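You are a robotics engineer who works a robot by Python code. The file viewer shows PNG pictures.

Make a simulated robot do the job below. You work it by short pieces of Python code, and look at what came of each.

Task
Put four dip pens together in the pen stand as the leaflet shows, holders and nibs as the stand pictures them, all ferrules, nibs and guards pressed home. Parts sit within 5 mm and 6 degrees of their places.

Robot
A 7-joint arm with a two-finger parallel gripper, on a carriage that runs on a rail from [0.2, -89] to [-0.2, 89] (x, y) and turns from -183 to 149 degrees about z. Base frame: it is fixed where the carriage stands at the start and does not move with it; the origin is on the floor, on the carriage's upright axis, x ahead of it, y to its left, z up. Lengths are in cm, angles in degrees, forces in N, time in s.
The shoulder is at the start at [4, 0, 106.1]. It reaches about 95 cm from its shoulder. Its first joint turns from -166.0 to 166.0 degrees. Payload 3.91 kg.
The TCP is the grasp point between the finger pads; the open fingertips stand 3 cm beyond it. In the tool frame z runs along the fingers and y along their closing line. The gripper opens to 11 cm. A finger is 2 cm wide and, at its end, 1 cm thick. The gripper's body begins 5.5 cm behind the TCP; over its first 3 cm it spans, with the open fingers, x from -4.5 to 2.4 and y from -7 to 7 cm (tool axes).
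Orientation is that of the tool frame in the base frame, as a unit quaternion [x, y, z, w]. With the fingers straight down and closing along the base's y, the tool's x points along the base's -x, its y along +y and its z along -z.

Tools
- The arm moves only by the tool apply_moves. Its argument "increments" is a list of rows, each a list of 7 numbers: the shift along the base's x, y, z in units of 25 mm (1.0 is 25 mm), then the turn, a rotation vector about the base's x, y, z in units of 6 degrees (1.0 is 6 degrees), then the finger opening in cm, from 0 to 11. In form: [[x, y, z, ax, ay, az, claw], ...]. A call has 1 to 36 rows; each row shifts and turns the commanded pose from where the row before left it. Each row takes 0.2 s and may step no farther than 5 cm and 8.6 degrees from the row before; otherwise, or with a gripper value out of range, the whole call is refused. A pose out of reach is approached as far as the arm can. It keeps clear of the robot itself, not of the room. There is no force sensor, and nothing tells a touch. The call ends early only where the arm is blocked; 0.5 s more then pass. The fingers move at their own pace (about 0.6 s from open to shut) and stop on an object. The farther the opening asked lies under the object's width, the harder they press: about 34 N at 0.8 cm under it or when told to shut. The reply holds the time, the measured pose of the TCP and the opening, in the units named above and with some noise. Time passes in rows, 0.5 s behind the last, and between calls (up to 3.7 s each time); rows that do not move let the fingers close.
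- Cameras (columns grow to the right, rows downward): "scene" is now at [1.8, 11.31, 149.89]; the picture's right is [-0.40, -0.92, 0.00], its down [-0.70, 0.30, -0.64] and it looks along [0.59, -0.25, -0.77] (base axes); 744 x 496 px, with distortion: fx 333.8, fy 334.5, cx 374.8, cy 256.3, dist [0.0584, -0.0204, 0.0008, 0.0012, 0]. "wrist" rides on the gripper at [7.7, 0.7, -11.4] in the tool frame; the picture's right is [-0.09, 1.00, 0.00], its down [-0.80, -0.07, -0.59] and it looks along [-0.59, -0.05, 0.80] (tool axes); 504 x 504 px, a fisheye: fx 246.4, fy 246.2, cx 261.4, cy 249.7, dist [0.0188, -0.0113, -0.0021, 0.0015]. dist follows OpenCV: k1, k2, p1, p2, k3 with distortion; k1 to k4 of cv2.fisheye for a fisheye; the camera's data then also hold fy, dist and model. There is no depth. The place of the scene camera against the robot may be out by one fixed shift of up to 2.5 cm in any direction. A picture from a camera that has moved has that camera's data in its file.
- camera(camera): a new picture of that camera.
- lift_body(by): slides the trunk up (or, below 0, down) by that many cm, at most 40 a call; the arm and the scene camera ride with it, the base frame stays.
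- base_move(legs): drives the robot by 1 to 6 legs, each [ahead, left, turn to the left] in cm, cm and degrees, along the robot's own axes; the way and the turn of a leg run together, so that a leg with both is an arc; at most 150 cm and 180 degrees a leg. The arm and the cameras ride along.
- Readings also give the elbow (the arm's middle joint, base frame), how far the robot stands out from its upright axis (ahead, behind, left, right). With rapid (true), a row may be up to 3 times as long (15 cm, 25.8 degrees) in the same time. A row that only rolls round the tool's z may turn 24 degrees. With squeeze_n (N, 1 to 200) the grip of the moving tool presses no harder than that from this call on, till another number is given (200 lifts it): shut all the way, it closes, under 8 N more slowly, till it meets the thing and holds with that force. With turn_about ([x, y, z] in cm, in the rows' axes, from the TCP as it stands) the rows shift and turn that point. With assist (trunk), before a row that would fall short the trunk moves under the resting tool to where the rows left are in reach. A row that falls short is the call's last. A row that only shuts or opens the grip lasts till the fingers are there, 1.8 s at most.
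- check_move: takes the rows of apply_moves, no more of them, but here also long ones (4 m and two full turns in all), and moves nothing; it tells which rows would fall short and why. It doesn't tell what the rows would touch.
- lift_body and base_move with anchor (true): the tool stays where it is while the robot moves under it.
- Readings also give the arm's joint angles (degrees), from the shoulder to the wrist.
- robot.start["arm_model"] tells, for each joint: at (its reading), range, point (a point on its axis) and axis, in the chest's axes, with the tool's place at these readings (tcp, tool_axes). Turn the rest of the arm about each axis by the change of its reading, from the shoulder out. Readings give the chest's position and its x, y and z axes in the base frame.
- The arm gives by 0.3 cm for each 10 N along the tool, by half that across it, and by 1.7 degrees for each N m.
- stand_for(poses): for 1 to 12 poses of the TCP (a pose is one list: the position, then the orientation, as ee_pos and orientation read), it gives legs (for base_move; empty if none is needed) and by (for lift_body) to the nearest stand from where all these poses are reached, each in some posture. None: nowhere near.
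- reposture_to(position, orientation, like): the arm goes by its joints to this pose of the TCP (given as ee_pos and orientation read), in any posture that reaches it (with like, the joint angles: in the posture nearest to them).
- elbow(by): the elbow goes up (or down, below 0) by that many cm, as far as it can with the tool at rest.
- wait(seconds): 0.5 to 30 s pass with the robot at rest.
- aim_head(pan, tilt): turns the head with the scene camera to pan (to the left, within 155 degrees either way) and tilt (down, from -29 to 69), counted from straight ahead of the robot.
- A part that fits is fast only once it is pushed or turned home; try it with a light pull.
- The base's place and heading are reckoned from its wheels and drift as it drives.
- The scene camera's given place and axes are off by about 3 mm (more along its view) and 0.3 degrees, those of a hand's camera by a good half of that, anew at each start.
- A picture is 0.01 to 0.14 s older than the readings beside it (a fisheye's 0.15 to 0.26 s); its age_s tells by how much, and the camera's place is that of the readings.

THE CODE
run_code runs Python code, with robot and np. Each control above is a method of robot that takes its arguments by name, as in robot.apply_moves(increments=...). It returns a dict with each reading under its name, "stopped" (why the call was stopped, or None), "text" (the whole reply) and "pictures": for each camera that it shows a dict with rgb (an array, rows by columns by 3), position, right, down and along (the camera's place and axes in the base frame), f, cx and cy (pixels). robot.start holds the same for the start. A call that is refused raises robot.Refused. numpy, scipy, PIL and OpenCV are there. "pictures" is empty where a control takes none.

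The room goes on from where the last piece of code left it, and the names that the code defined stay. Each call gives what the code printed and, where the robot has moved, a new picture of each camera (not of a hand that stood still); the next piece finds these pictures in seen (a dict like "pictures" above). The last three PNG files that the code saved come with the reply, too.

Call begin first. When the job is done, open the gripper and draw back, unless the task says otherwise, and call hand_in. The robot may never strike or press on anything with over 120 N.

Request:
begin()

```text
The code runs in /workdir/runs/start0.
clock: 0.0
ee_pos: [23.51, -37.92, 107.57]
orientation: [0.001, 1.0, 0.001, 0.0]
gripper_width: 11.01
joint angles: [47.1, 9.3, -17.2, 111.5, 3.2, 59.6, -65.7]
elbow: [9.89, -7.9, 142.93]
trunk travel left (down, up): [-50.6, 8.4]
robot x, y, heading: [-0.07, -0.17, -0.0]
stands out: [28.7, 20.9, 110.0, 110.0]
chest position: [-0.01, -0.09, 106.02]
chest axes: [[1.0, 0.0, 0.0], [0.0, 1.0, 0.0], [0.0, 0.0, 1.0]]
head pan, tilt: [-23.3, 50.0]
at 0 s; pictures: scene, wrist
```

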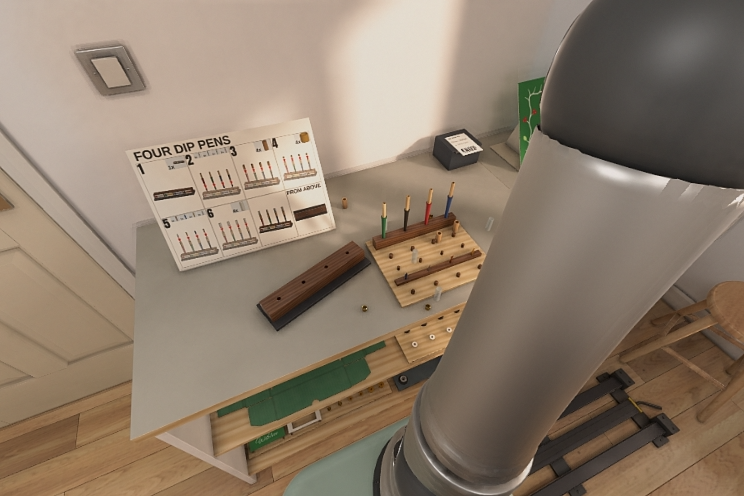

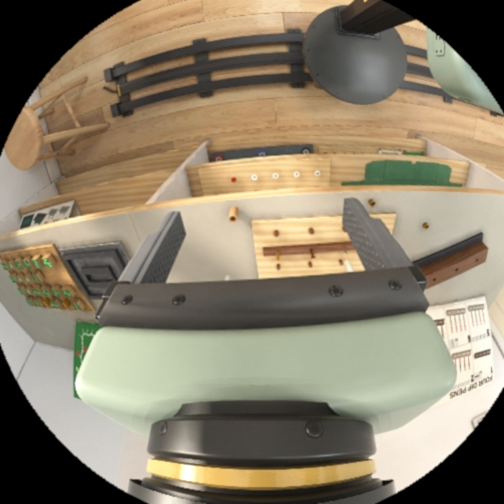

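```python
import numpy as np, cv2
from PIL import Image
print({k:(v if k!='pictures' else None) for k,v in robot.start.items()})
for k,p in robot.start['pictures'].items():
    print(k,{a:b for a,b in p.items() if a!='rgb'})
im=robot.start['pictures']['scene']['rgb']
Image.fromarray(im[100:290,110:350]).resize((1200,950),Image.LANCZOS).save('a.png')
Image.fromarray(im[160:350,240:520]).resize((1400,950),Image.LANCZOS).save('b.png')
```

```text
{'stopped': None, 'text': 'clock: 0.0\nee_pos: [23.51, -37.92, 107.57]\norientation: [0.001, 1.0, 0.001, 0.0]\ngripper_width: 11.01\njoint angles: [47.1, 9.3, -17.2, 111.5, 3.2, 59.6, -65.7]\nelbow: [9.89, -7.9, 142.93]\ntrunk travel left (down, up): [-50.6, 8.4]\nrobot x, y, heading: [-0.07, -0.17, -0.0]\nstands out: [28.7, 20.9, 110.0, 110.0]\nchest position: [-0.01, -0.09, 106.02]\nchest axes: [[1.0, 0.0, 0.0], [0.0, 1.0, 0.0], [0.0, 0.0, 1.0]]\nhead pan, tilt: [-23.3, 50.0]', 'clock': 0.0, 'ee_pos': [23.51, -37.92, 107.57], 'orientation': [0.001, 1.0, 0.001, 0.0], 'gripper_width': 11.01, 'joint angles': [47.1, 9.3, -17.2, 111.5, 3.2, 59.6, -65.7], 'elbow': [9.89, -7.9, 142.93], 'trunk travel left (down, up)': [-50.6, 8.4], 'robot x, y, heading': [-0.07, -0.17, -0.0], 'stands out': [28.7, 20.9, 110.0, 110.0], 'chest position': [-0.01, -0.09, 106.02], 'chest axes': [[1.0, 0.0, 0.0], [0.0, 1.0, 0.0], [0.0, 0.0, 1.0]], 'head pan, tilt': [-23.3, 50.0], 'pictures': None, 'arm_model': {'at': [47.13, 9.27, -17.22, 111.54, 3.19, 59.64, -65.75], 'range': [[-164.0, 164.0], [-84.0, 118.0], [-147.0, 147.0], [2.0, 147.0], [-164.0, 164.0], [-115.0, 115.0], [-172.0, 172.0]], 'point': [[4.0, 0.0, -16.0], [4.0, 0.0, 0.0], [5.25, -1.35, 11.25], [9.77, -7.86, 36.92], [14.83, -18.58, 34.35], [23.5, -37.83, 21.98], [23.51, -37.83, 14.98]], 'axis':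 [[0.0, 0.0, -1.0], [0.7329, 0.6803, 0.0], [0.1096, -0.1181, 0.9869], [0.8988, 0.4357, -0.0477], [0.3544, -0.7866, -0.5056], [0.9118, 0.4106, 0.0004], [0.0003, 0.0003, -1.0]], 'slides': [False, False, False, False, False, False, False], 'tcp': [23.51, -37.83, 1.48], 'tool_axes': [[-1.0, 0.0002, -0.0003], [0.0002, 1.0, 0.0003], [0.0003, 0.0003, -1.0]]}}
scene {'position': array([  1.8 ,  11.31, 149.89]), 'right': array([-0.3957, -0.9184,  0.    ]), 'down': array([-0.704 ,  0.3033, -0.6422]), 'along': array([ 0.5898, -0.2541, -0.7665]), 'f': 333.8, 'cx': 374.8, 'cy': 256.3, 'fy': 334.5, 'dist': array([ 0.0584, -0.0204,  0.0008,  0.0012,  0.    ]), 'model': 'radial', 'age_s': 0.019}
wrist {'position': array([ 15.76, -37.13, 118.99]), 'right': array([ 8.820e-02,  9.961e-01, -1.000e-04]), 'down': array([ 0.801 , -0.0707,  0.5945]), 'along': array([ 0.5921, -0.0525, -0.8041]), 'f': 246.4, 'cx': 261.4, 'cy': 249.7, 'fy': 246.2, 'dist': array([ 0.0188, -0.0113, -0.0021,  0.0015]), 'model': 'fisheye', 'age_s': 0.251}
at 0 s; pictures: a.png, b.png
```

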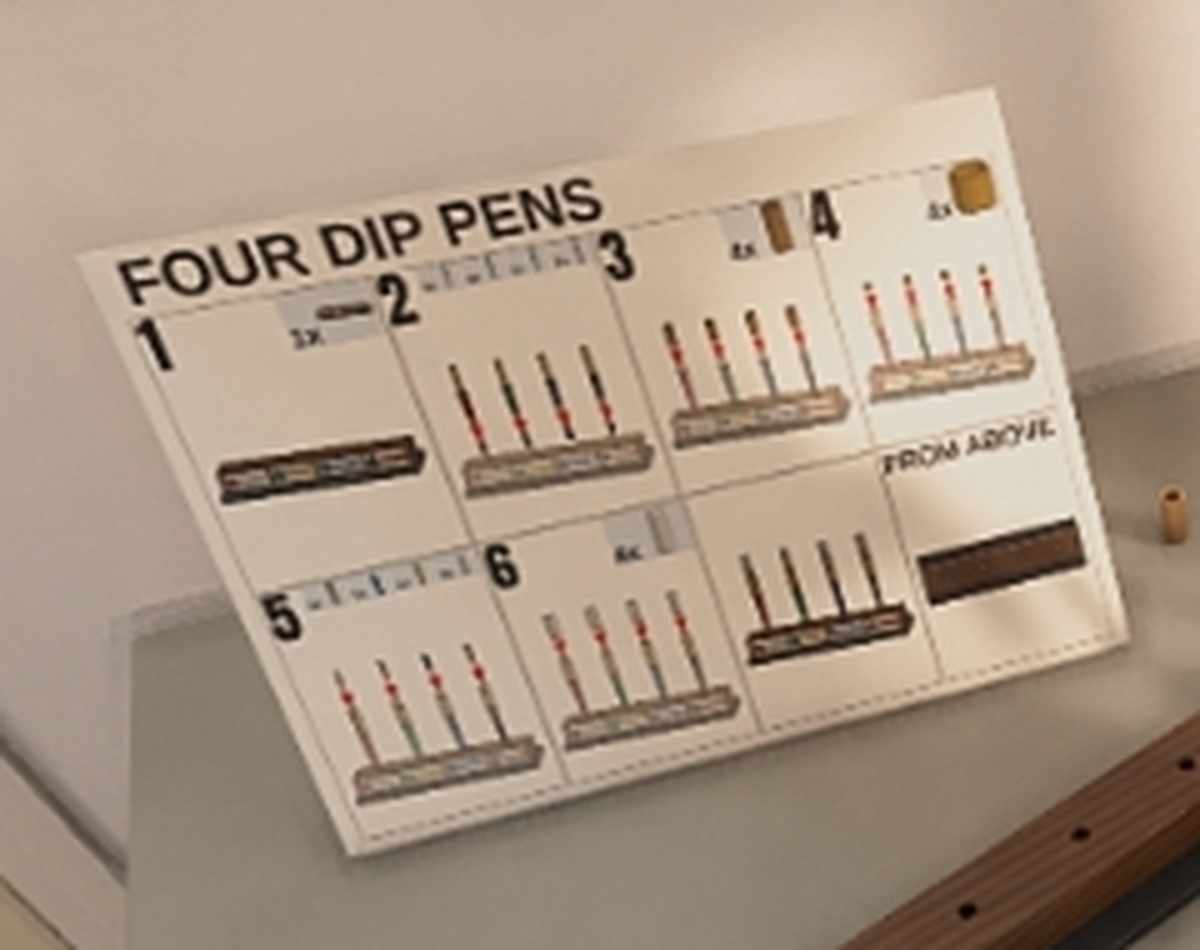

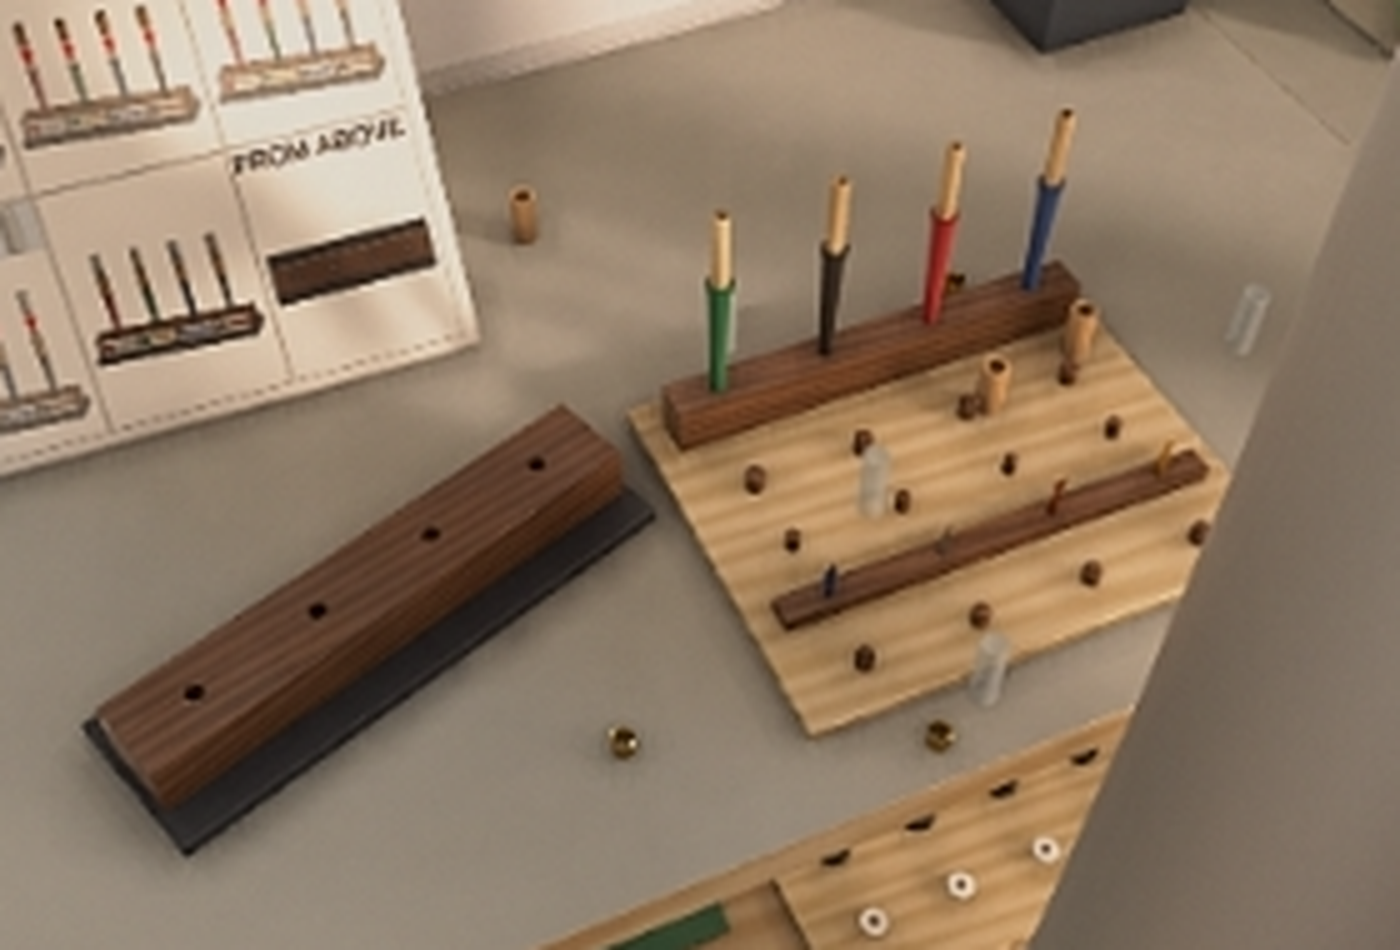

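```python
lib = r'''
import numpy as np, cv2
from PIL import Image, ImageDraw
from scipy.spatial.transform import Rotation as Rot
def camR(p): return np.array([p['right'],p['down'],p['along']],float)
def ray(p,u,v):
    K=np.array([[p['f'],0,p['cx']],[0,p.get('fy',p['f']),p['cy']],[0,0,1.]])
    if p['model']=='fisheye':
        x=(u-p['cx'])/p['f']; y=(v-p['cy'])/p['fy']; td=np.hypot(x,y); t=td; k=p['dist']
        for _ in range(20): t=td/(1+k[0]*t**2+k[1]*t**4+k[2]*t**6+k[3]*t**8)
        d=np.array([np.sin(t)*x/max(td,1e-9),np.sin(t)*y/max(td,1e-9),np.cos(t)])
    else:
        q=cv2.undistortPoints(np.array([[[u,v]]],float),K,np.array(p['dist'],float))[0,0]
        d=np.array([q[0],q[1],1.]); d/=np.linalg.norm(d)
    d=camR(p).T@d
    return np.array(p['position'],float),d/np.linalg.norm(d)
def proj(p,X):
    X=np.asarray(X,float); sh=X.shape[:-1]
    c=(X.reshape(-1,3)-p['position'])@camR(p).T
    k=p['dist']
    if p['model']=='fisheye':
        r=np.hypot(c[:,0],c[:,1]); t=np.arctan2(r,c[:,2]); td=t*(1+k[0]*t**2+k[1]*t**4+k[2]*t**6+k[3]*t**8)
        x=c[:,0]/np.maximum(r,1e-9)*td; y=c[:,1]/np.maximum(r,1e-9)*td
    else:
        a=c[:,0]/c[:,2]; b=c[:,1]/c[:,2]; r2=a*a+b*b; g=1+k[0]*r2+k[1]*r2**2+k[4]*r2**3
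        x=a*g+2*k[2]*a*b+k[3]*(r2+2*a*a); y=b*g+k[2]*(r2+2*b*b)+2*k[3]*a*b
    return np.stack([p['f']*x+p['cx'],p['fy']*y+p['cy']],-1).reshape(sh+(2,))
def onz(p,u,v,z):
    o,d=ray(p,u,v); return o+d*(z-o[2])/d[2]
def tri(obs):
    A=np.zeros((3,3));b=np.zeros(3);rs=[]
    for p,u,v in obs:
        o,d=ray(p,u,v); M=np.eye(3)-np.outer(d,d); A+=M;b+=M@o; rs.append((o,M))
    X=np.linalg.solve(A,b)
    return X,[round(float(np.linalg.norm(M@(X-o))),3) for o,M in rs]
def crop(p,x0,y0,x1,y1,s,name,grid=0,marks=None):
    im=p['rgb'] if isinstance(p,dict) else p
    I=Image.fromarray(im).crop((x0,y0,x1,y1)).resize((int((x1-x0)*s),int((y1-y0)*s)),Image.BICUBIC)
    d=ImageDraw.Draw(I)
    if grid:
        for x in range((x0//grid+1)*grid,x1,grid):
            X=(x-x0+.5)*s; d.line([X,0,X,10],fill=(0,255,255)); d.text((X+2,10),str(x),fill=(0,255,255))
            for y in range((y0//grid+1)*grid,y1,grid):
                Y=(y-y0+.5)*s; d.line([X-2,Y,X+2,Y],fill=(0,255,255)); d.line([X,Y-2,X,Y+2],fill=(0,255,255))
        for y in range((y0//grid+1)*grid,y1,grid):
            Y=(y-y0+.5)*s; d.line([0,Y,10,Y],fill=(0,255,255)); d.text((12,Y-5),str(y),fill=(0,255,255))
    if marks is not None:
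        for m in np.asarray(marks).reshape(-1,2):
            X=(m[0]-x0+.5)*s;Y=(m[1]-y0+.5)*s; d.ellipse([X-1.5,Y-1.5,X+1.5,Y+1.5],fill=(255,0,255))
    if name: I.save(name)
    return I
'''
open('lib.py','w').write(lib); exec(lib)
S0=robot.start['pictures']['scene']; W0=robot.start['pictures']['wrist']
for a,b in [((365,308.5),(425,226)),((428,307),(371,202)),((402.5,307),(396,214)),((277.5,331),(482,234))]:
    print(tri([(S0,*a),(W0,*b)]))
crop(W0,200,170,504,400,4,'a.png',grid=20)
```

```text
(array([42.06615519, -3.4298914 , 78.86379622]), [0.034, 0.034])
(array([ 36.29059509, -17.88312447,  78.60335177]), [0.213, 0.213])
(array([ 38.7224366 , -12.0036653 ,  79.03204158]), [0.042, 0.042])
(array([44.62724159, 17.43658744, 79.37464347]), [0.242, 0.242])
at 0 s; pictures: a.png
```

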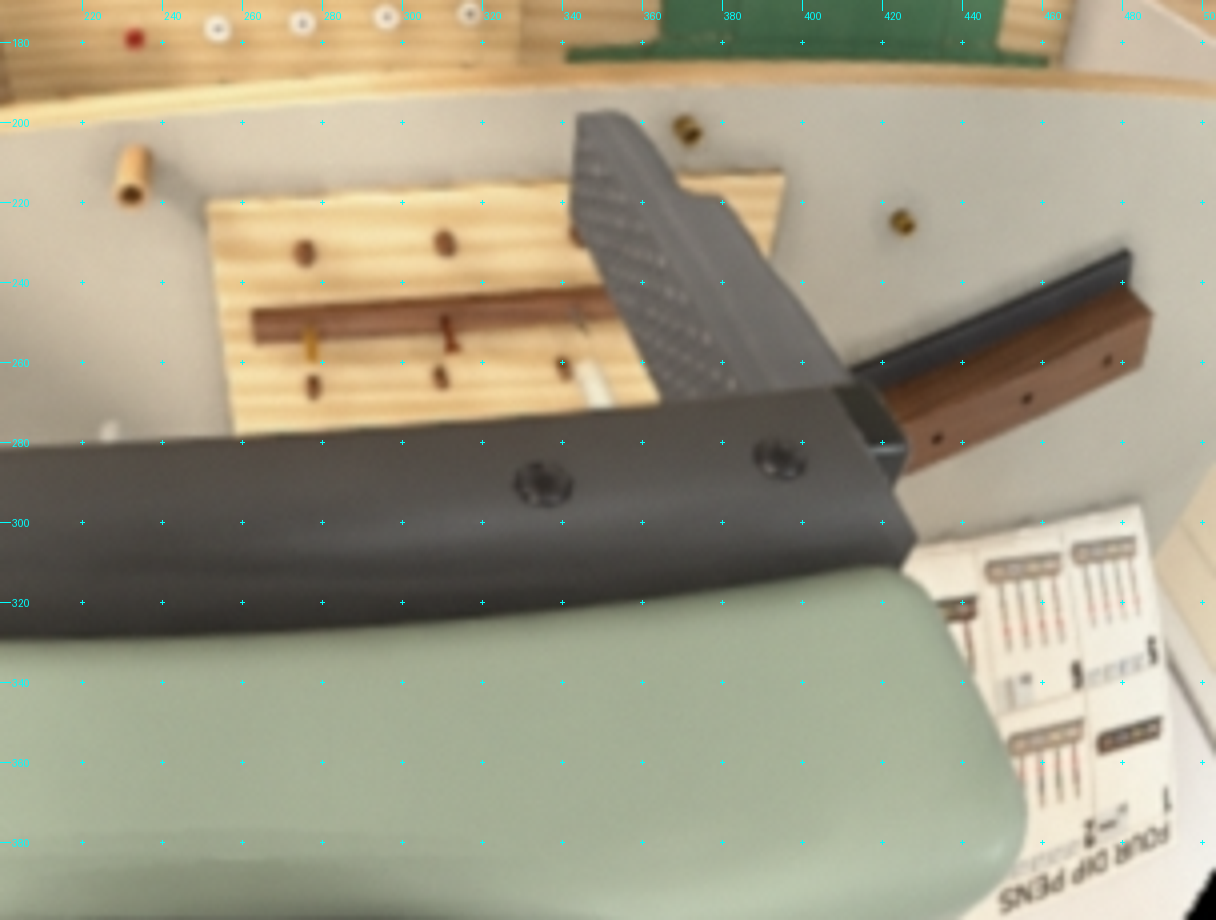

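```python
pts={'stand FL':(277.5,331,78),'stand FR':(370.5,263,78),'stand BL':(257,305.5,78),'h1':(279,298.5,81.5),'h2':(303.5,282,81.5),'h3':(326,267,81.5),'h4':(347,253,81.5),
'tray BL':(365.5,243,78.5),'tray BR':(460,222,78.5),'tray FL':(402.5,307,78.5),'leaf BL':(180.5,271,78),'leaf BR':(335.5,228.5,78),'cork':(345,208,78),'ferr':(431,217,78),'guard':(488.5,230,78),'guard2':(386,230,78),
'desk FL':(131,440,78),'desk BL':(136,226,78),'desk B':(400,160,78),'box':(449,170,78),'green':(383.5,238,81)}
for k,v in pts.items(): print(k,onz(S0,*v).round(1))
print(onz(W0,232,208,78))
help(robot)
```

```text
stand FL [45.2 17.6 78. ]
stand FR [ 55.4 -10.5  78. ]
stand BL [54.1 20.7 78. ]
h1 [51.4 15.  81.5]
h2 [53.8  8.4 81.5]
h3 [56.1  1.7 81.5]
h4 [58.5 -4.9 81.5]
tray BL [ 62.4 -11.9  78.5]
tray BR [ 59.  -41.5  78.5]
tray FL [ 39.  -12.2  78.5]
leaf BL [73.  37.2 78. ]
leaf BR [71.8 -6.  78. ]
cork [ 79.3 -11.7  78. ]
ferr [ 64.8 -34.8  78. ]
guard [ 53.1 -47.7  78. ]
guard2 [ 65.2 -19.7  78. ]
desk FL [34.  47.5 78. ]
desk BL [96. 48. 78.]
desk B [ 95.8 -39.3  78. ]
box [ 83.4 -52.5  78. ]
green [ 60.  -16.4  81. ]
[ 35.83957965 -44.40582925  78.        ]
Help on Robot in module __main__ object:

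class Robot(builtins.object)
 |  Methods defined here:
 |
 |  __getattr__(self, name)
 |
 |  __init__(self)
 |      Initialize self.  See help(type(self)) for accurate signature.
 |
 |  ----------------------------------------------------------------------
 |  Data descriptors defined here:
 |
 |  __dict__
 |      dictionary for instance variables
 |
 |  __weakref__
 |      list of weak references to the object
 |
 |  ----------------------------------------------------------------------
 |  Data and other attributes defined here:
 |
 |  Refused = <class '__main__.Refused'>
at 0 s; pictures: none, as the robot has not moved
```

```python
lib2=r'''
ST={'r':robot.start,'grip':11.0}
LOG=[]
def upd(r):
    if 'ee_pos' in r: ST['r']=r
    if r.get('stopped'): print('STOPPED:',r['stopped'])
    return r
def pos(): return np.array(ST['r']['ee_pos'],float)
def rot(): return Rot.from_quat(ST['r']['orientation'])
RD=Rot.from_quat([0,1,0,0])
def ori(yaw=0,pitch=0,roll=0):
    # pitch>0: fingers swing toward -tool x side (yaw 0: forward +x)
    return Rot.from_euler('z',yaw,degrees=True)*Rot.from_euler('y',-pitch,degrees=True)*Rot.from_euler('x',roll,degrees=True)*RD
def rows_to(p0,R0,p1,R1,g,step=3.0,astep=6.0):
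    dp=np.array(p1,float)-p0; rv=(R1*R0.inv()).as_rotvec(degrees=True)
    n=max(1,int(np.ceil(np.linalg.norm(dp)/step-1e-6)),int(np.ceil(np.linalg.norm(rv)/astep-1e-6)))
    return [[*map(float,dp/n/2.5),*map(float,rv/n/6),float(g)]]*n
def run(rows,**kw):
    for i in range(0,len(rows),36):
        r=upd(robot.apply_moves(increments=rows[i:i+36],**kw))
        if r.get('stopped'): break
    return r
def show():
    r=ST['r']; print('t',r['clock'],'pos',r['ee_pos'],'q',r['orientation'],'w',r['gripper_width'],'J',r['joint angles'],'elb',r['elbow'],'chest',r['chest position'])
def goto(p,R=None,g=None,step=3.0,astep=6.0,**kw):
    if g is not None: ST['grip']=g
    if R is None: R=rot()
    return run(rows_to(pos(),rot(),p,R,ST['grip'],step,astep),**kw)
def chk(p,R):
    r=robot.check_move(increments=rows_to(pos(),rot(),p,R,ST['grip'],20,30)); print(r['text'])
def cam(n='wrist'):
    r=robot.camera(camera=n); 
    if 'ee_pos' in r: ST['r']=r
    p=r['pictures'][n]; p['ee']=pos(); p['q']=rot().as_quat(); p['w']=ST['r']['gripper_width']
    return p
'''
open('lib2.py','w').write(lib2); exec(lib2)
print(ori(0,30).apply([0,0,1]))
chk([55,-25,110],ori(0,0))
r=goto([55,-25,110],ori(0,0)); print(r['text']); print(r['pictures'].keys())
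r=robot.camera(camera='wrist'); print(r['text'])
```

```text
[ 0.5        0.        -0.8660254]
every row is in reach
clock: 2.9
ee_pos: [54.93, -24.83, 110.1]
orientation: [0.001, 1.0, 0.001, -0.001]
gripper_width: 11.01
joint angles: [22.3, 28.1, -5.6, 79.5, 2.7, 72.6, -28.0]
elbow: [23.76, -8.3, 137.97]
joints allow a turn about the tool's z of: [240.0, -180.0]
trunk travel left (down, up): [-50.6, 8.4]
robot x, y, heading: [-0.07, -0.17, -0.0]
stands out: [60.1, 20.9, 110.0, 110.0]
chest position: [-0.02, -0.1, 106.02]
chest axes: [[1.0, 0.0, 0.0002], [0.0, 1.0, 0.0001], [-0.0002, -0.0001, 1.0]]
head pan, tilt: [-23.3, 50.0]
dict_keys([])
taken
at 3 s; pictures: scene, wrist
```

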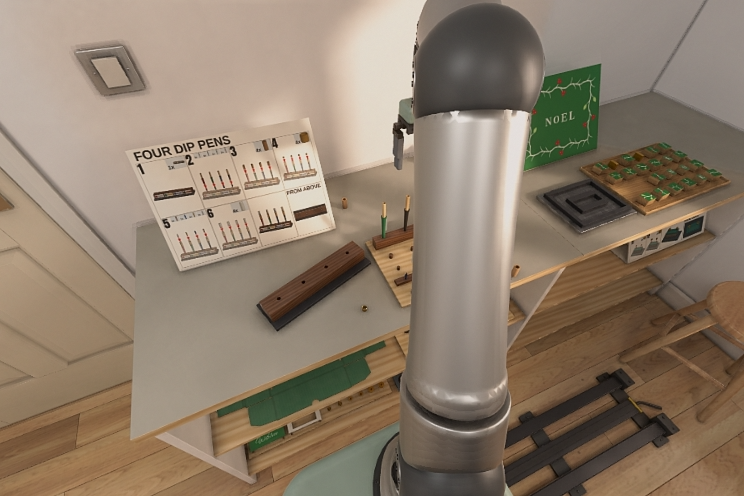

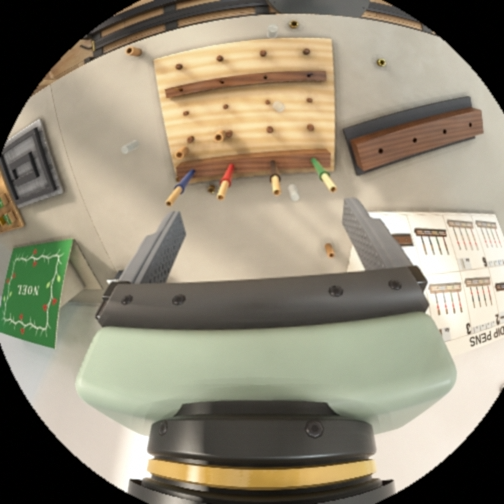

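```python
W1=cam(); crop(W1,100,0,420,270,4,'a.png',grid=20)
print(tri([(S0,126,150),(W1,503,345)]))
# leaflet corners (assume plane through bottom edge)
for uv in [(126,150),(309,118)]:
    o,d=ray(S0,*uv)
    for z in (95,100,105): print(uv,(o+d*(z-o[2])/d[2]).round(1))
chk([55,15,108],ori(0,50))
```

```text
(array([ 97.87141416,  38.74368787, 102.25884966]), [1.898, 1.898])
(126, 150) [107.8  42.2  95. ]
(126, 150) [ 98.2  39.4 100. ]
(126, 150) [ 88.5  36.6 105. ]
(309, 118) [106.  -10.4  95. ]
(309, 118) [ 96.5  -8.4 100. ]
(309, 118) [ 87.   -6.4 105. ]
every row is in reach
at 3 s; pictures: scene, wrist, a.png
```

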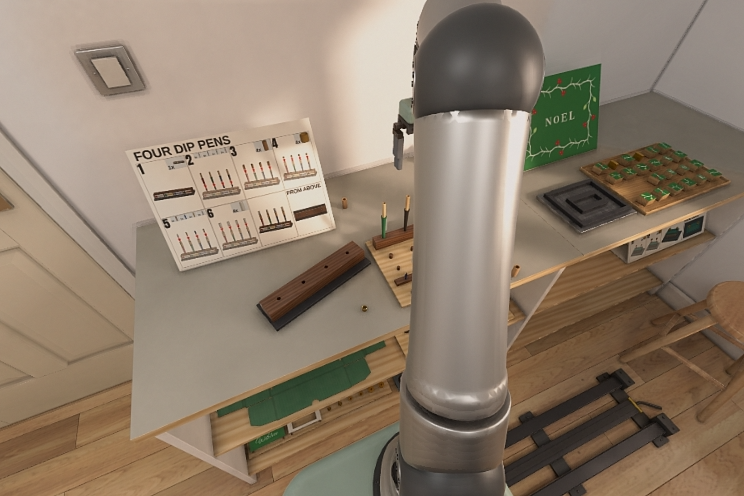

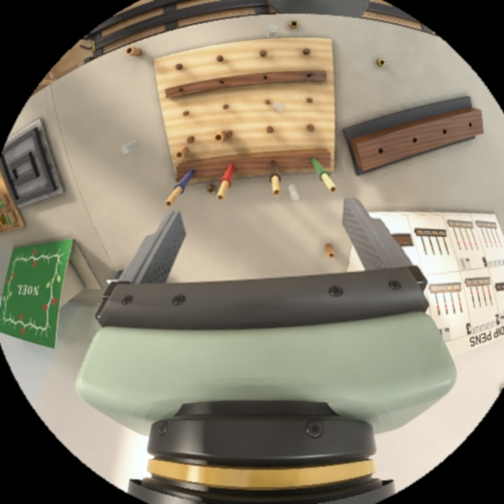

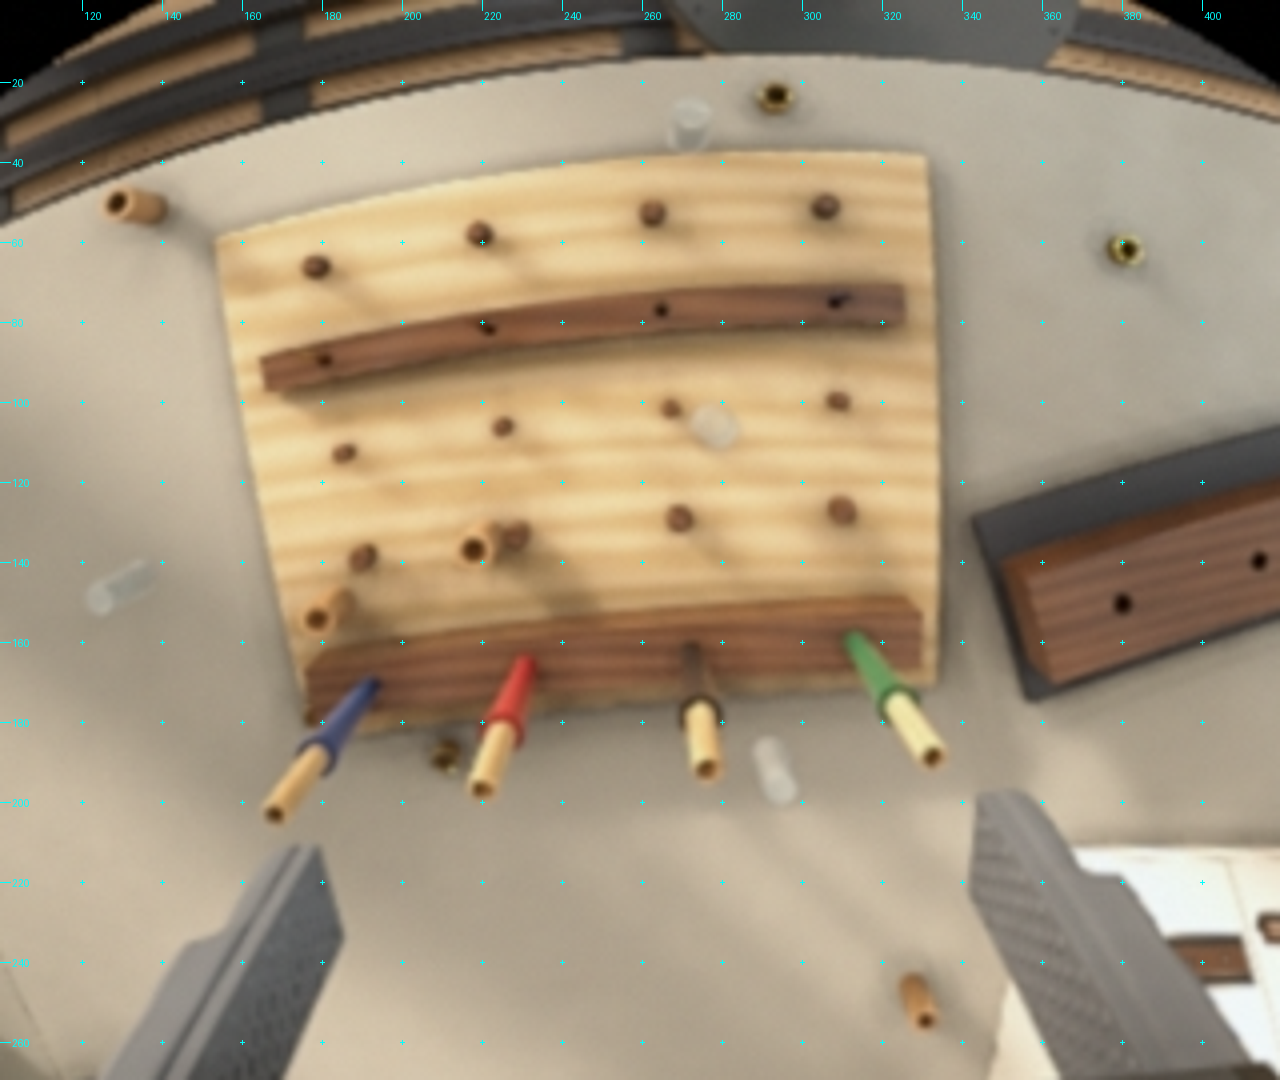

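```python
def rect(p,O,ex,ey,w,h,s,name=None):
    # O top-left 3D, ex right, ey down, w,h cm, s px/cm
    xs=(np.arange(int(w*s))+.5)/s; ys=(np.arange(int(h*s))+.5)/s
    X=np.array(O,float)+xs[None,:,None]*np.array(ex,float)+ys[:,None,None]*np.array(ey,float)
    uv=proj(p,X).astype(np.float32)
    im=cv2.remap(p['rgb'],uv[...,0],uv[...,1],cv2.INTER_CUBIC)
    if name: Image.fromarray(im).save(name)
    return im
goto([55,15,112],ori(0,60)); show()
goto([75,26,106.5],ori(0,60)); show()
L1=cam()
goto([75,6,106.5],ori(0,60)); show()
L2=cam()
ey=np.array([-0.5,0,-0.866])
rect(L1,[88,38,105],[0,-1,0],ey,26,31,45,'a.png')
rect(L2,[88,18,105],[0,-1,0],ey,26,31,45,'b.png');
```

```text
t 6.5 pos [55.2, 14.85, 111.7] q [0.0, 0.866, -0.001, 0.5] w 11.01 J [-25.0, 5.5, -1.0, 126.9, -114.7, 22.9, 129.1] elb [10.88, 3.27, 143.55] chest [-0.01, -0.09, 106.02]
t 8.5 pos [74.86, 26.06, 106.79] q [0.001, 0.866, -0.001, 0.5] w 11.01 J [-27.4, 39.1, -1.8, 83.4, -88.2, 21.8, 102.9] elb [28.1, 12.41, 132.9] chest [-0.03, -0.1, 106.03]
t 10.4 pos [75.02, 5.85, 106.47] q [-0.001, 0.866, 0.0, 0.5] w 11.01 J [1.1, 32.0, 9.9, 97.3, -136.0, 12.9, 135.8] elb [27.44, 0.27, 136.25] chest [-0.01, -0.07, 106.03]
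at 10 s; pictures: scene, wrist, a.png, b.png
```

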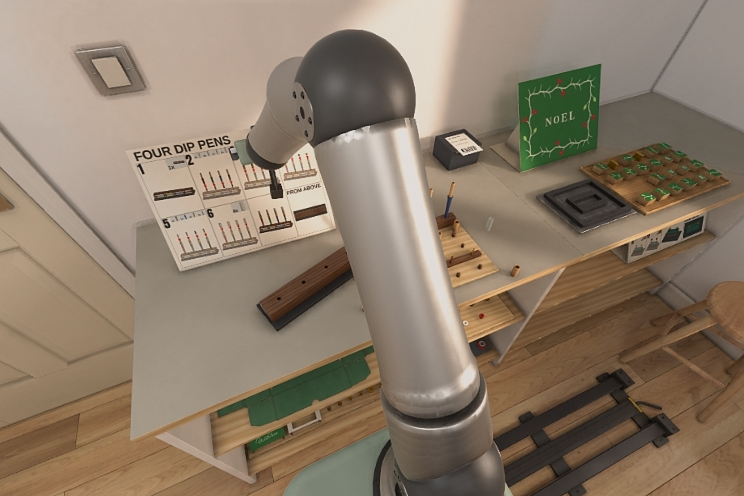

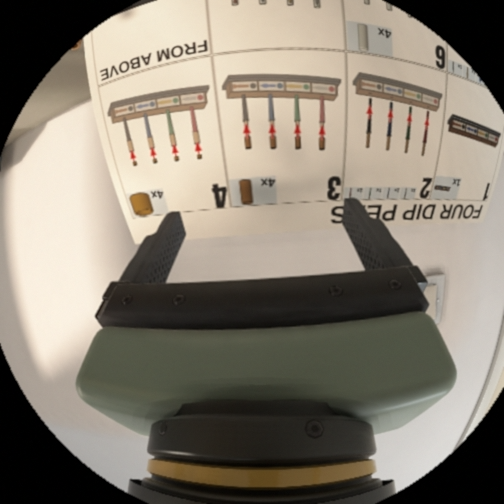

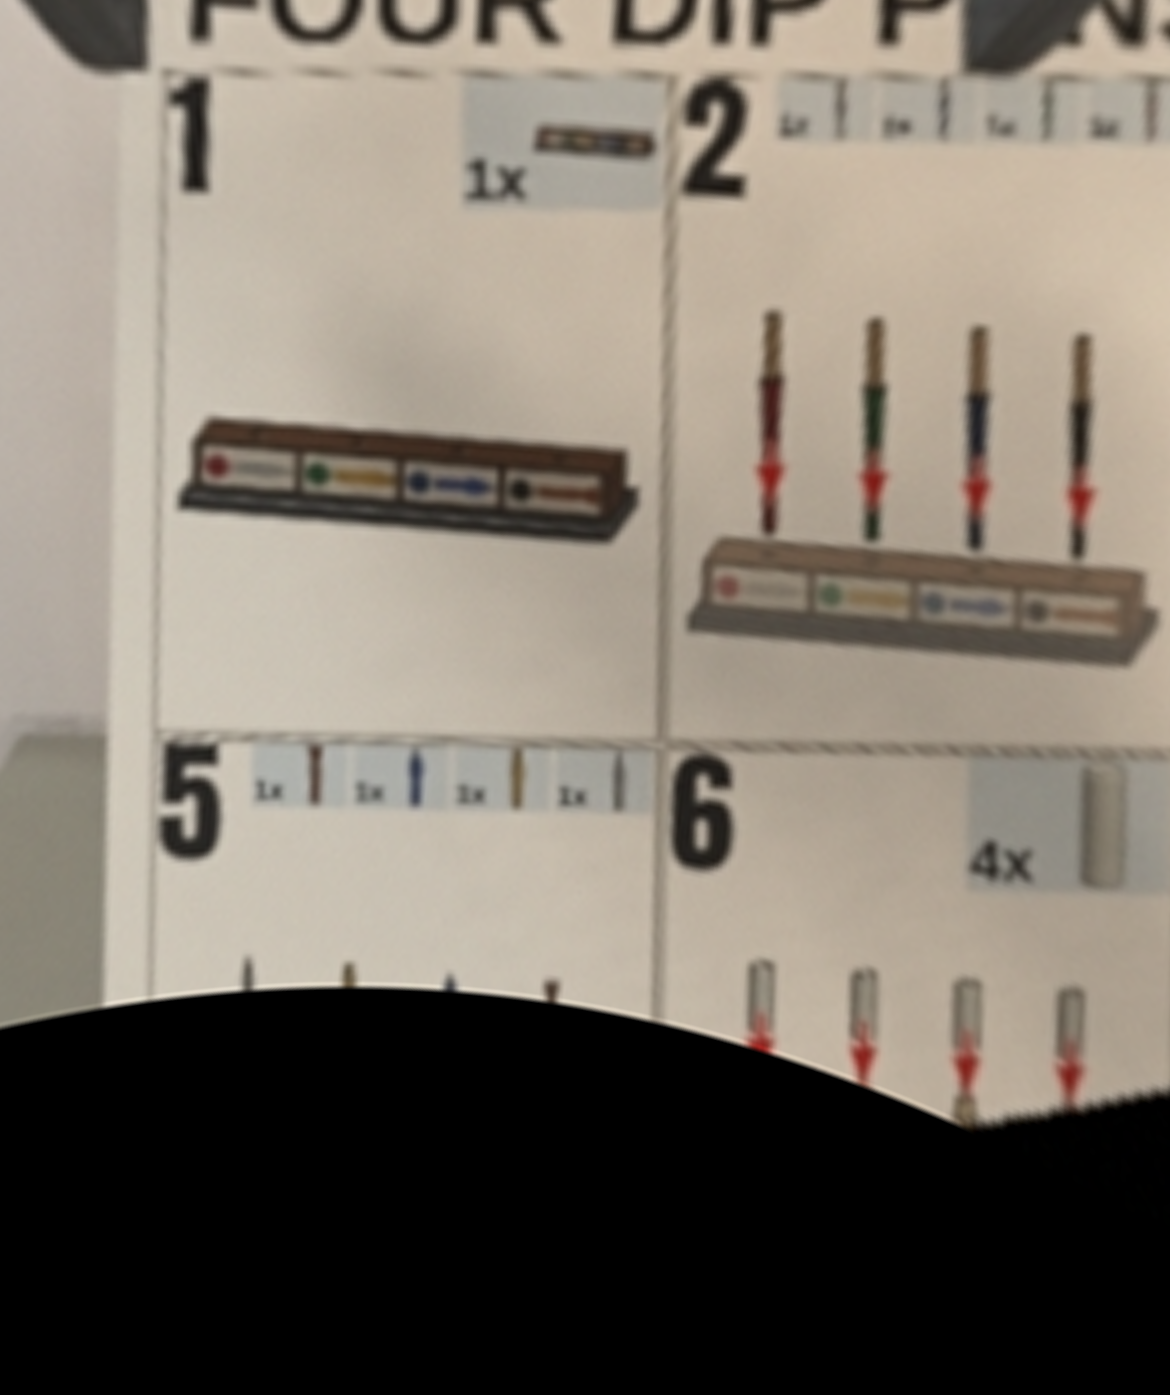

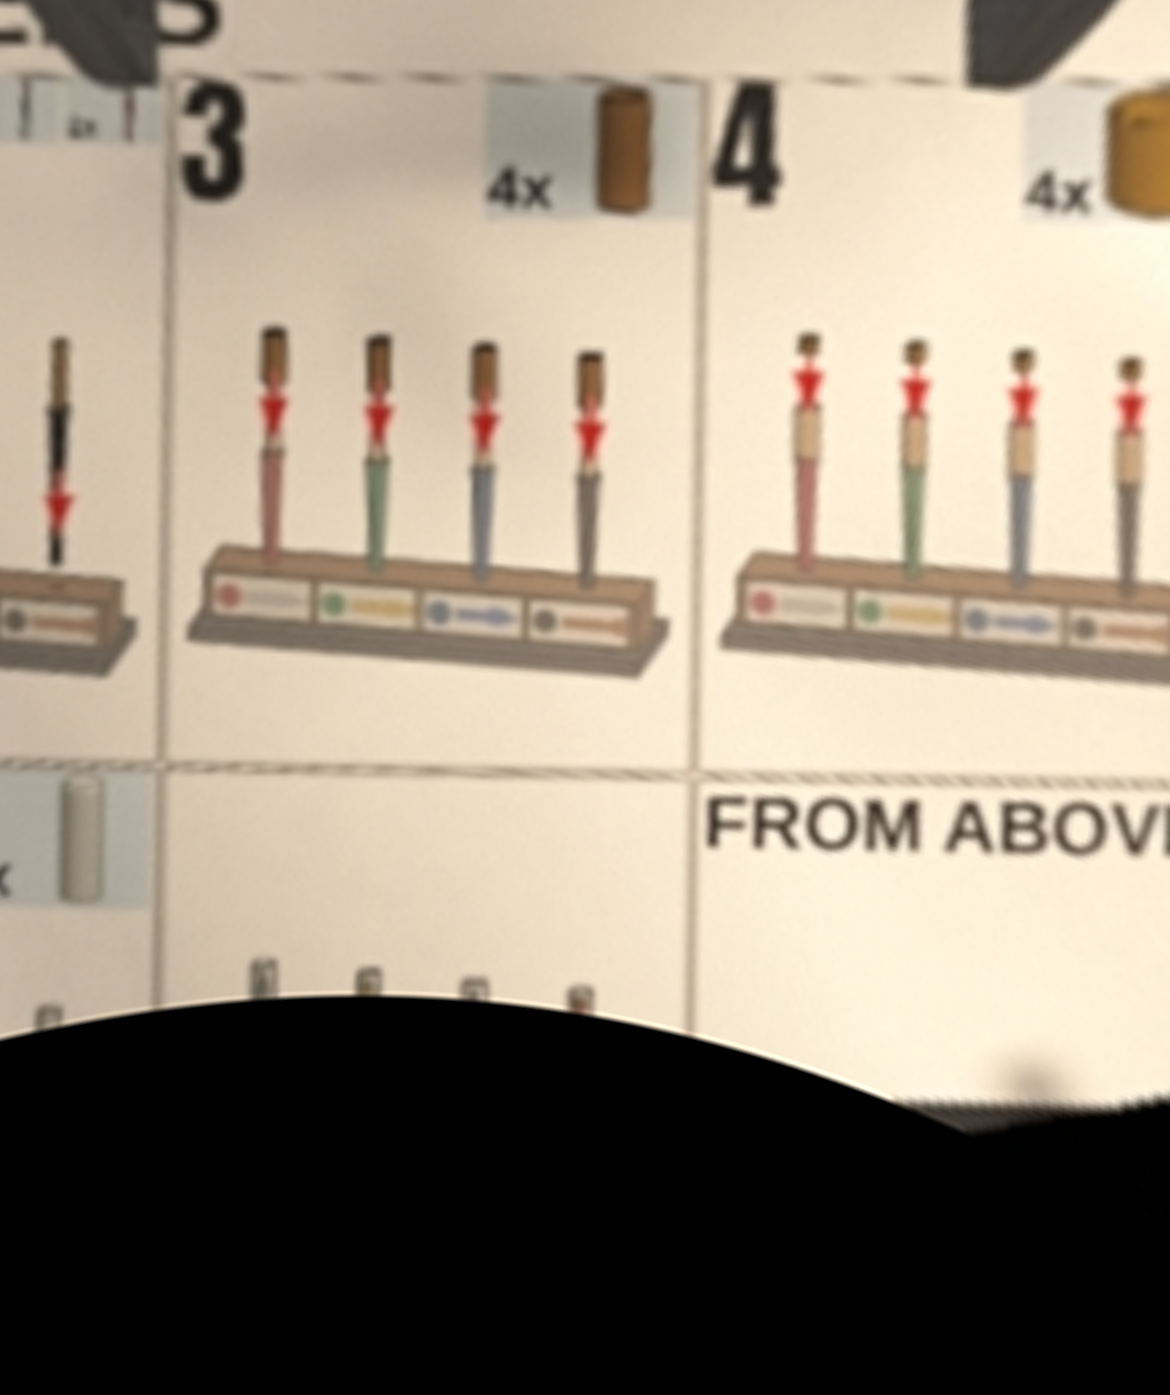

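```python
goto([70.5,6,97],ori(0,55)); show()
L3=cam()
goto([70.5,26,97],ori(0,55)); show()
L4=cam()
O=np.array([88,38,105])+ey*15
rect(L4,O,[0,-1,0],ey,26,17,55,'a.png')
rect(L3,O+[0,-20,0],[0,-1,0],ey,26,17,55,'b.png');
```

```text
t 11.7 pos [70.23, 6.15, 97.08] q [0.0, 0.886, -0.001, 0.463] w 11.01 J [8.9, 36.8, 20.6, 107.4, -144.0, 23.2, 140.5] elb [29.63, -2.68, 134.49] chest [-0.01, -0.09, 106.03]
t 13.5 pos [70.58, 25.85, 96.99] q [0.001, 0.887, -0.001, 0.463] w 11.01 J [-17.3, 43.1, 14.4, 93.6, -109.6, 30.6, 120.6] elb [31.28, 9.37, 131.55] chest [-0.0, -0.12, 106.05]
at 13 s; pictures: scene, wrist, a.png, b.png
```

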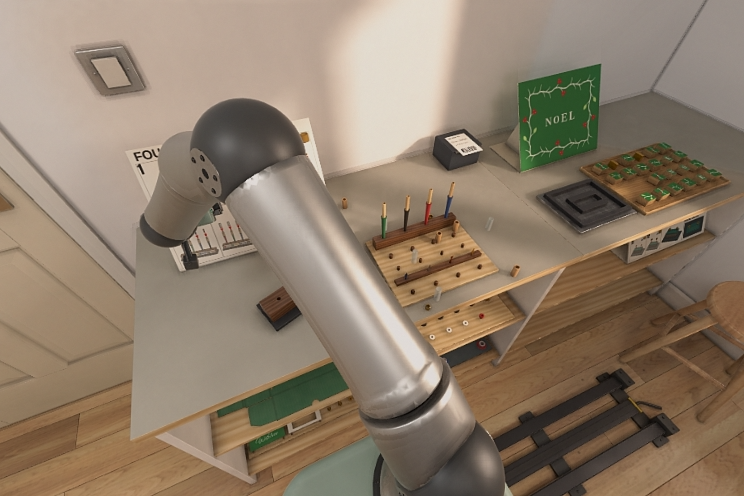

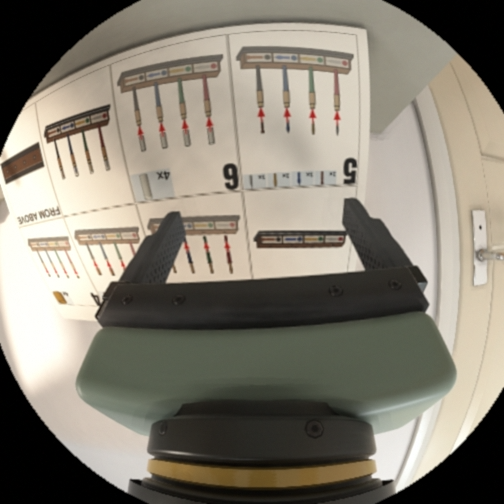

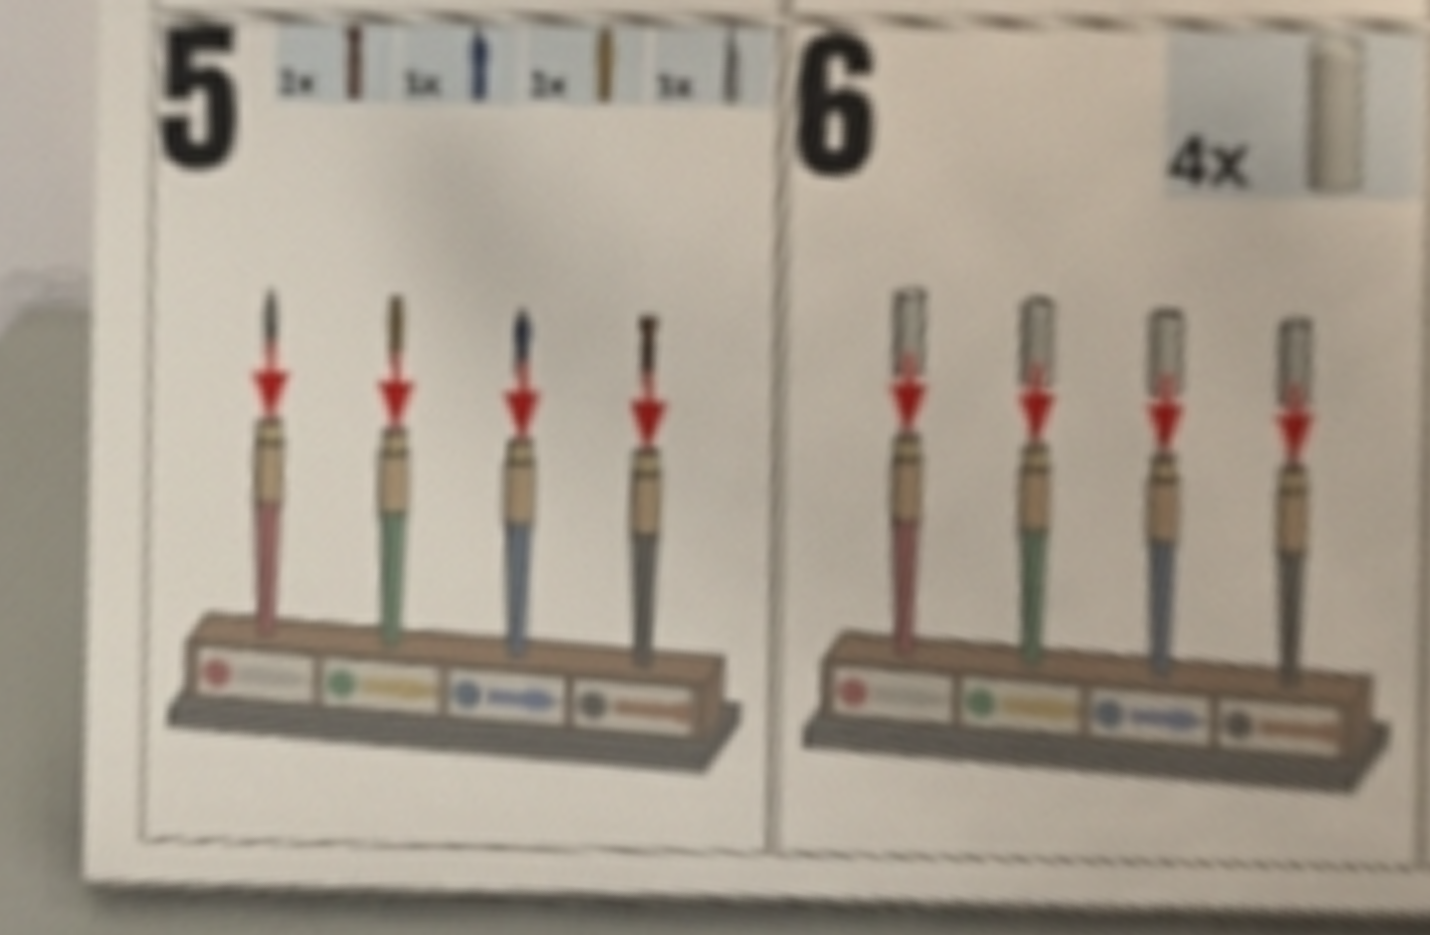

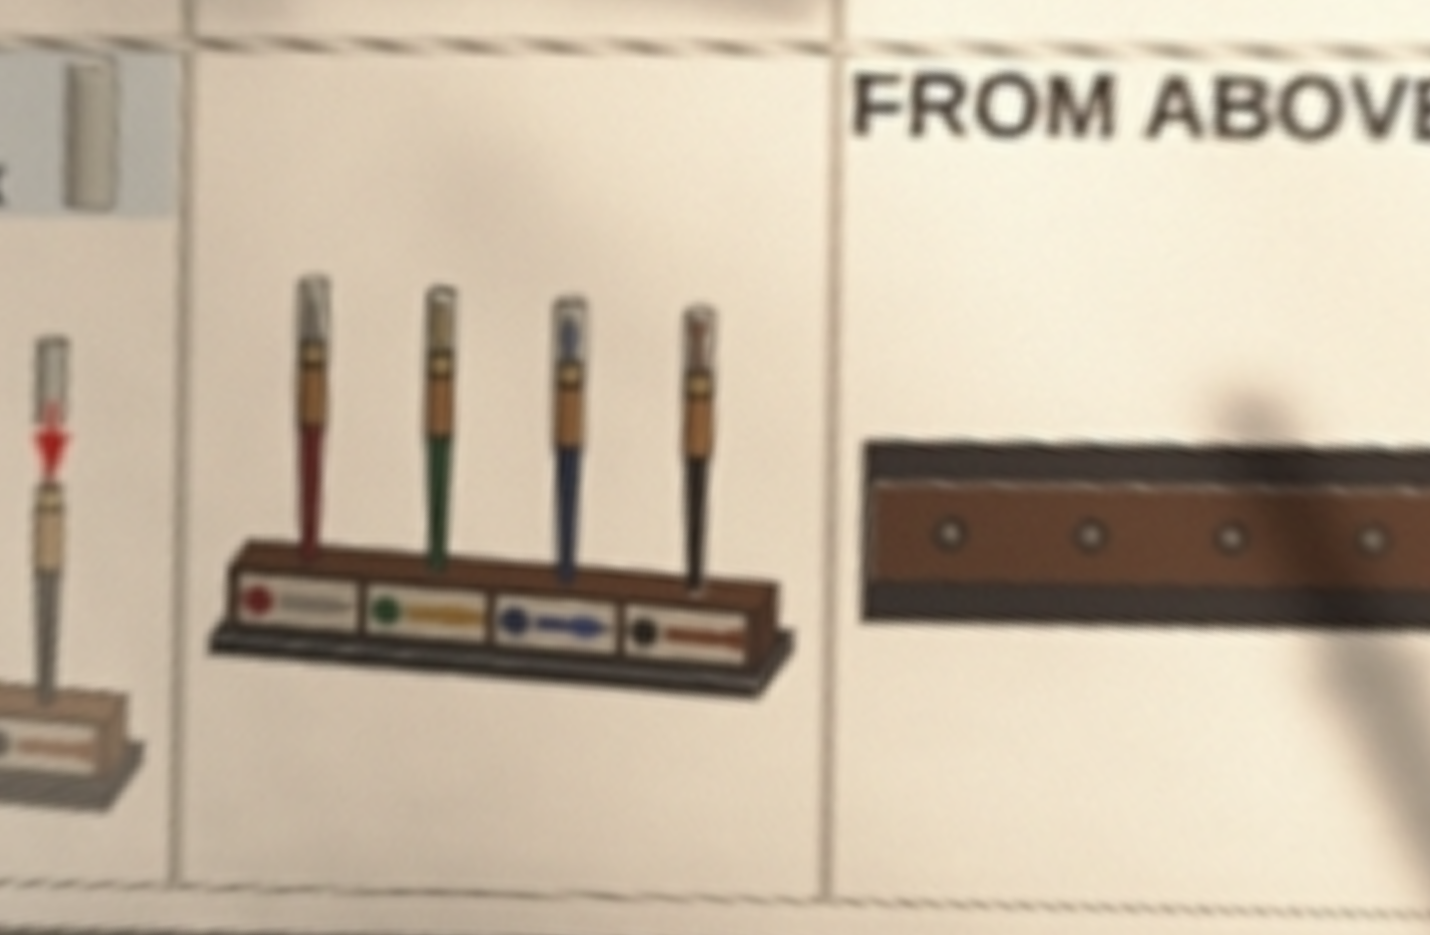

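```python
goto([60,15,105],ori(0,30)); 
goto([58,7,103],ori(0,0)); show(); print(ST['r']['text'])
chk([58,7,103],ori(-160,0)); 
```

```text
t 16.6 pos [58.3, 6.97, 103.15] q [0.0, 1.0, 0.0, -0.001] w 11.01 J [22.9, 35.1, 43.9, 90.5, -26.1, 65.2, 27.0] elb [26.96, -6.59, 135.75] chest [-0.0, -0.1, 106.03]
clock: 16.6
ee_pos: [58.3, 6.97, 103.15]
orientation: [0.0, 1.0, 0.0, -0.001]
gripper_width: 11.01
joint angles: [22.9, 35.1, 43.9, 90.5, -26.1, 65.2, 27.0]
elbow: [26.96, -6.59, 135.75]
joints allow a turn about the tool's z of: [210.0, -220.0]
trunk travel left (down, up): [-50.6, 8.4]
robot x, y, heading: [-0.07, -0.17, -0.0]
stands out: [63.7, 20.9, 110.0, 110.0]
chest position: [-0.0, -0.1, 106.03]
chest axes: [[1.0, 0.0, -0.0001], [0.0, 1.0, 0.0001], [0.0001, -0.0001, 1.0]]
head pan, tilt: [-23.3, 50.0]
every row is in reach
at 17 s; pictures: scene, wrist
```

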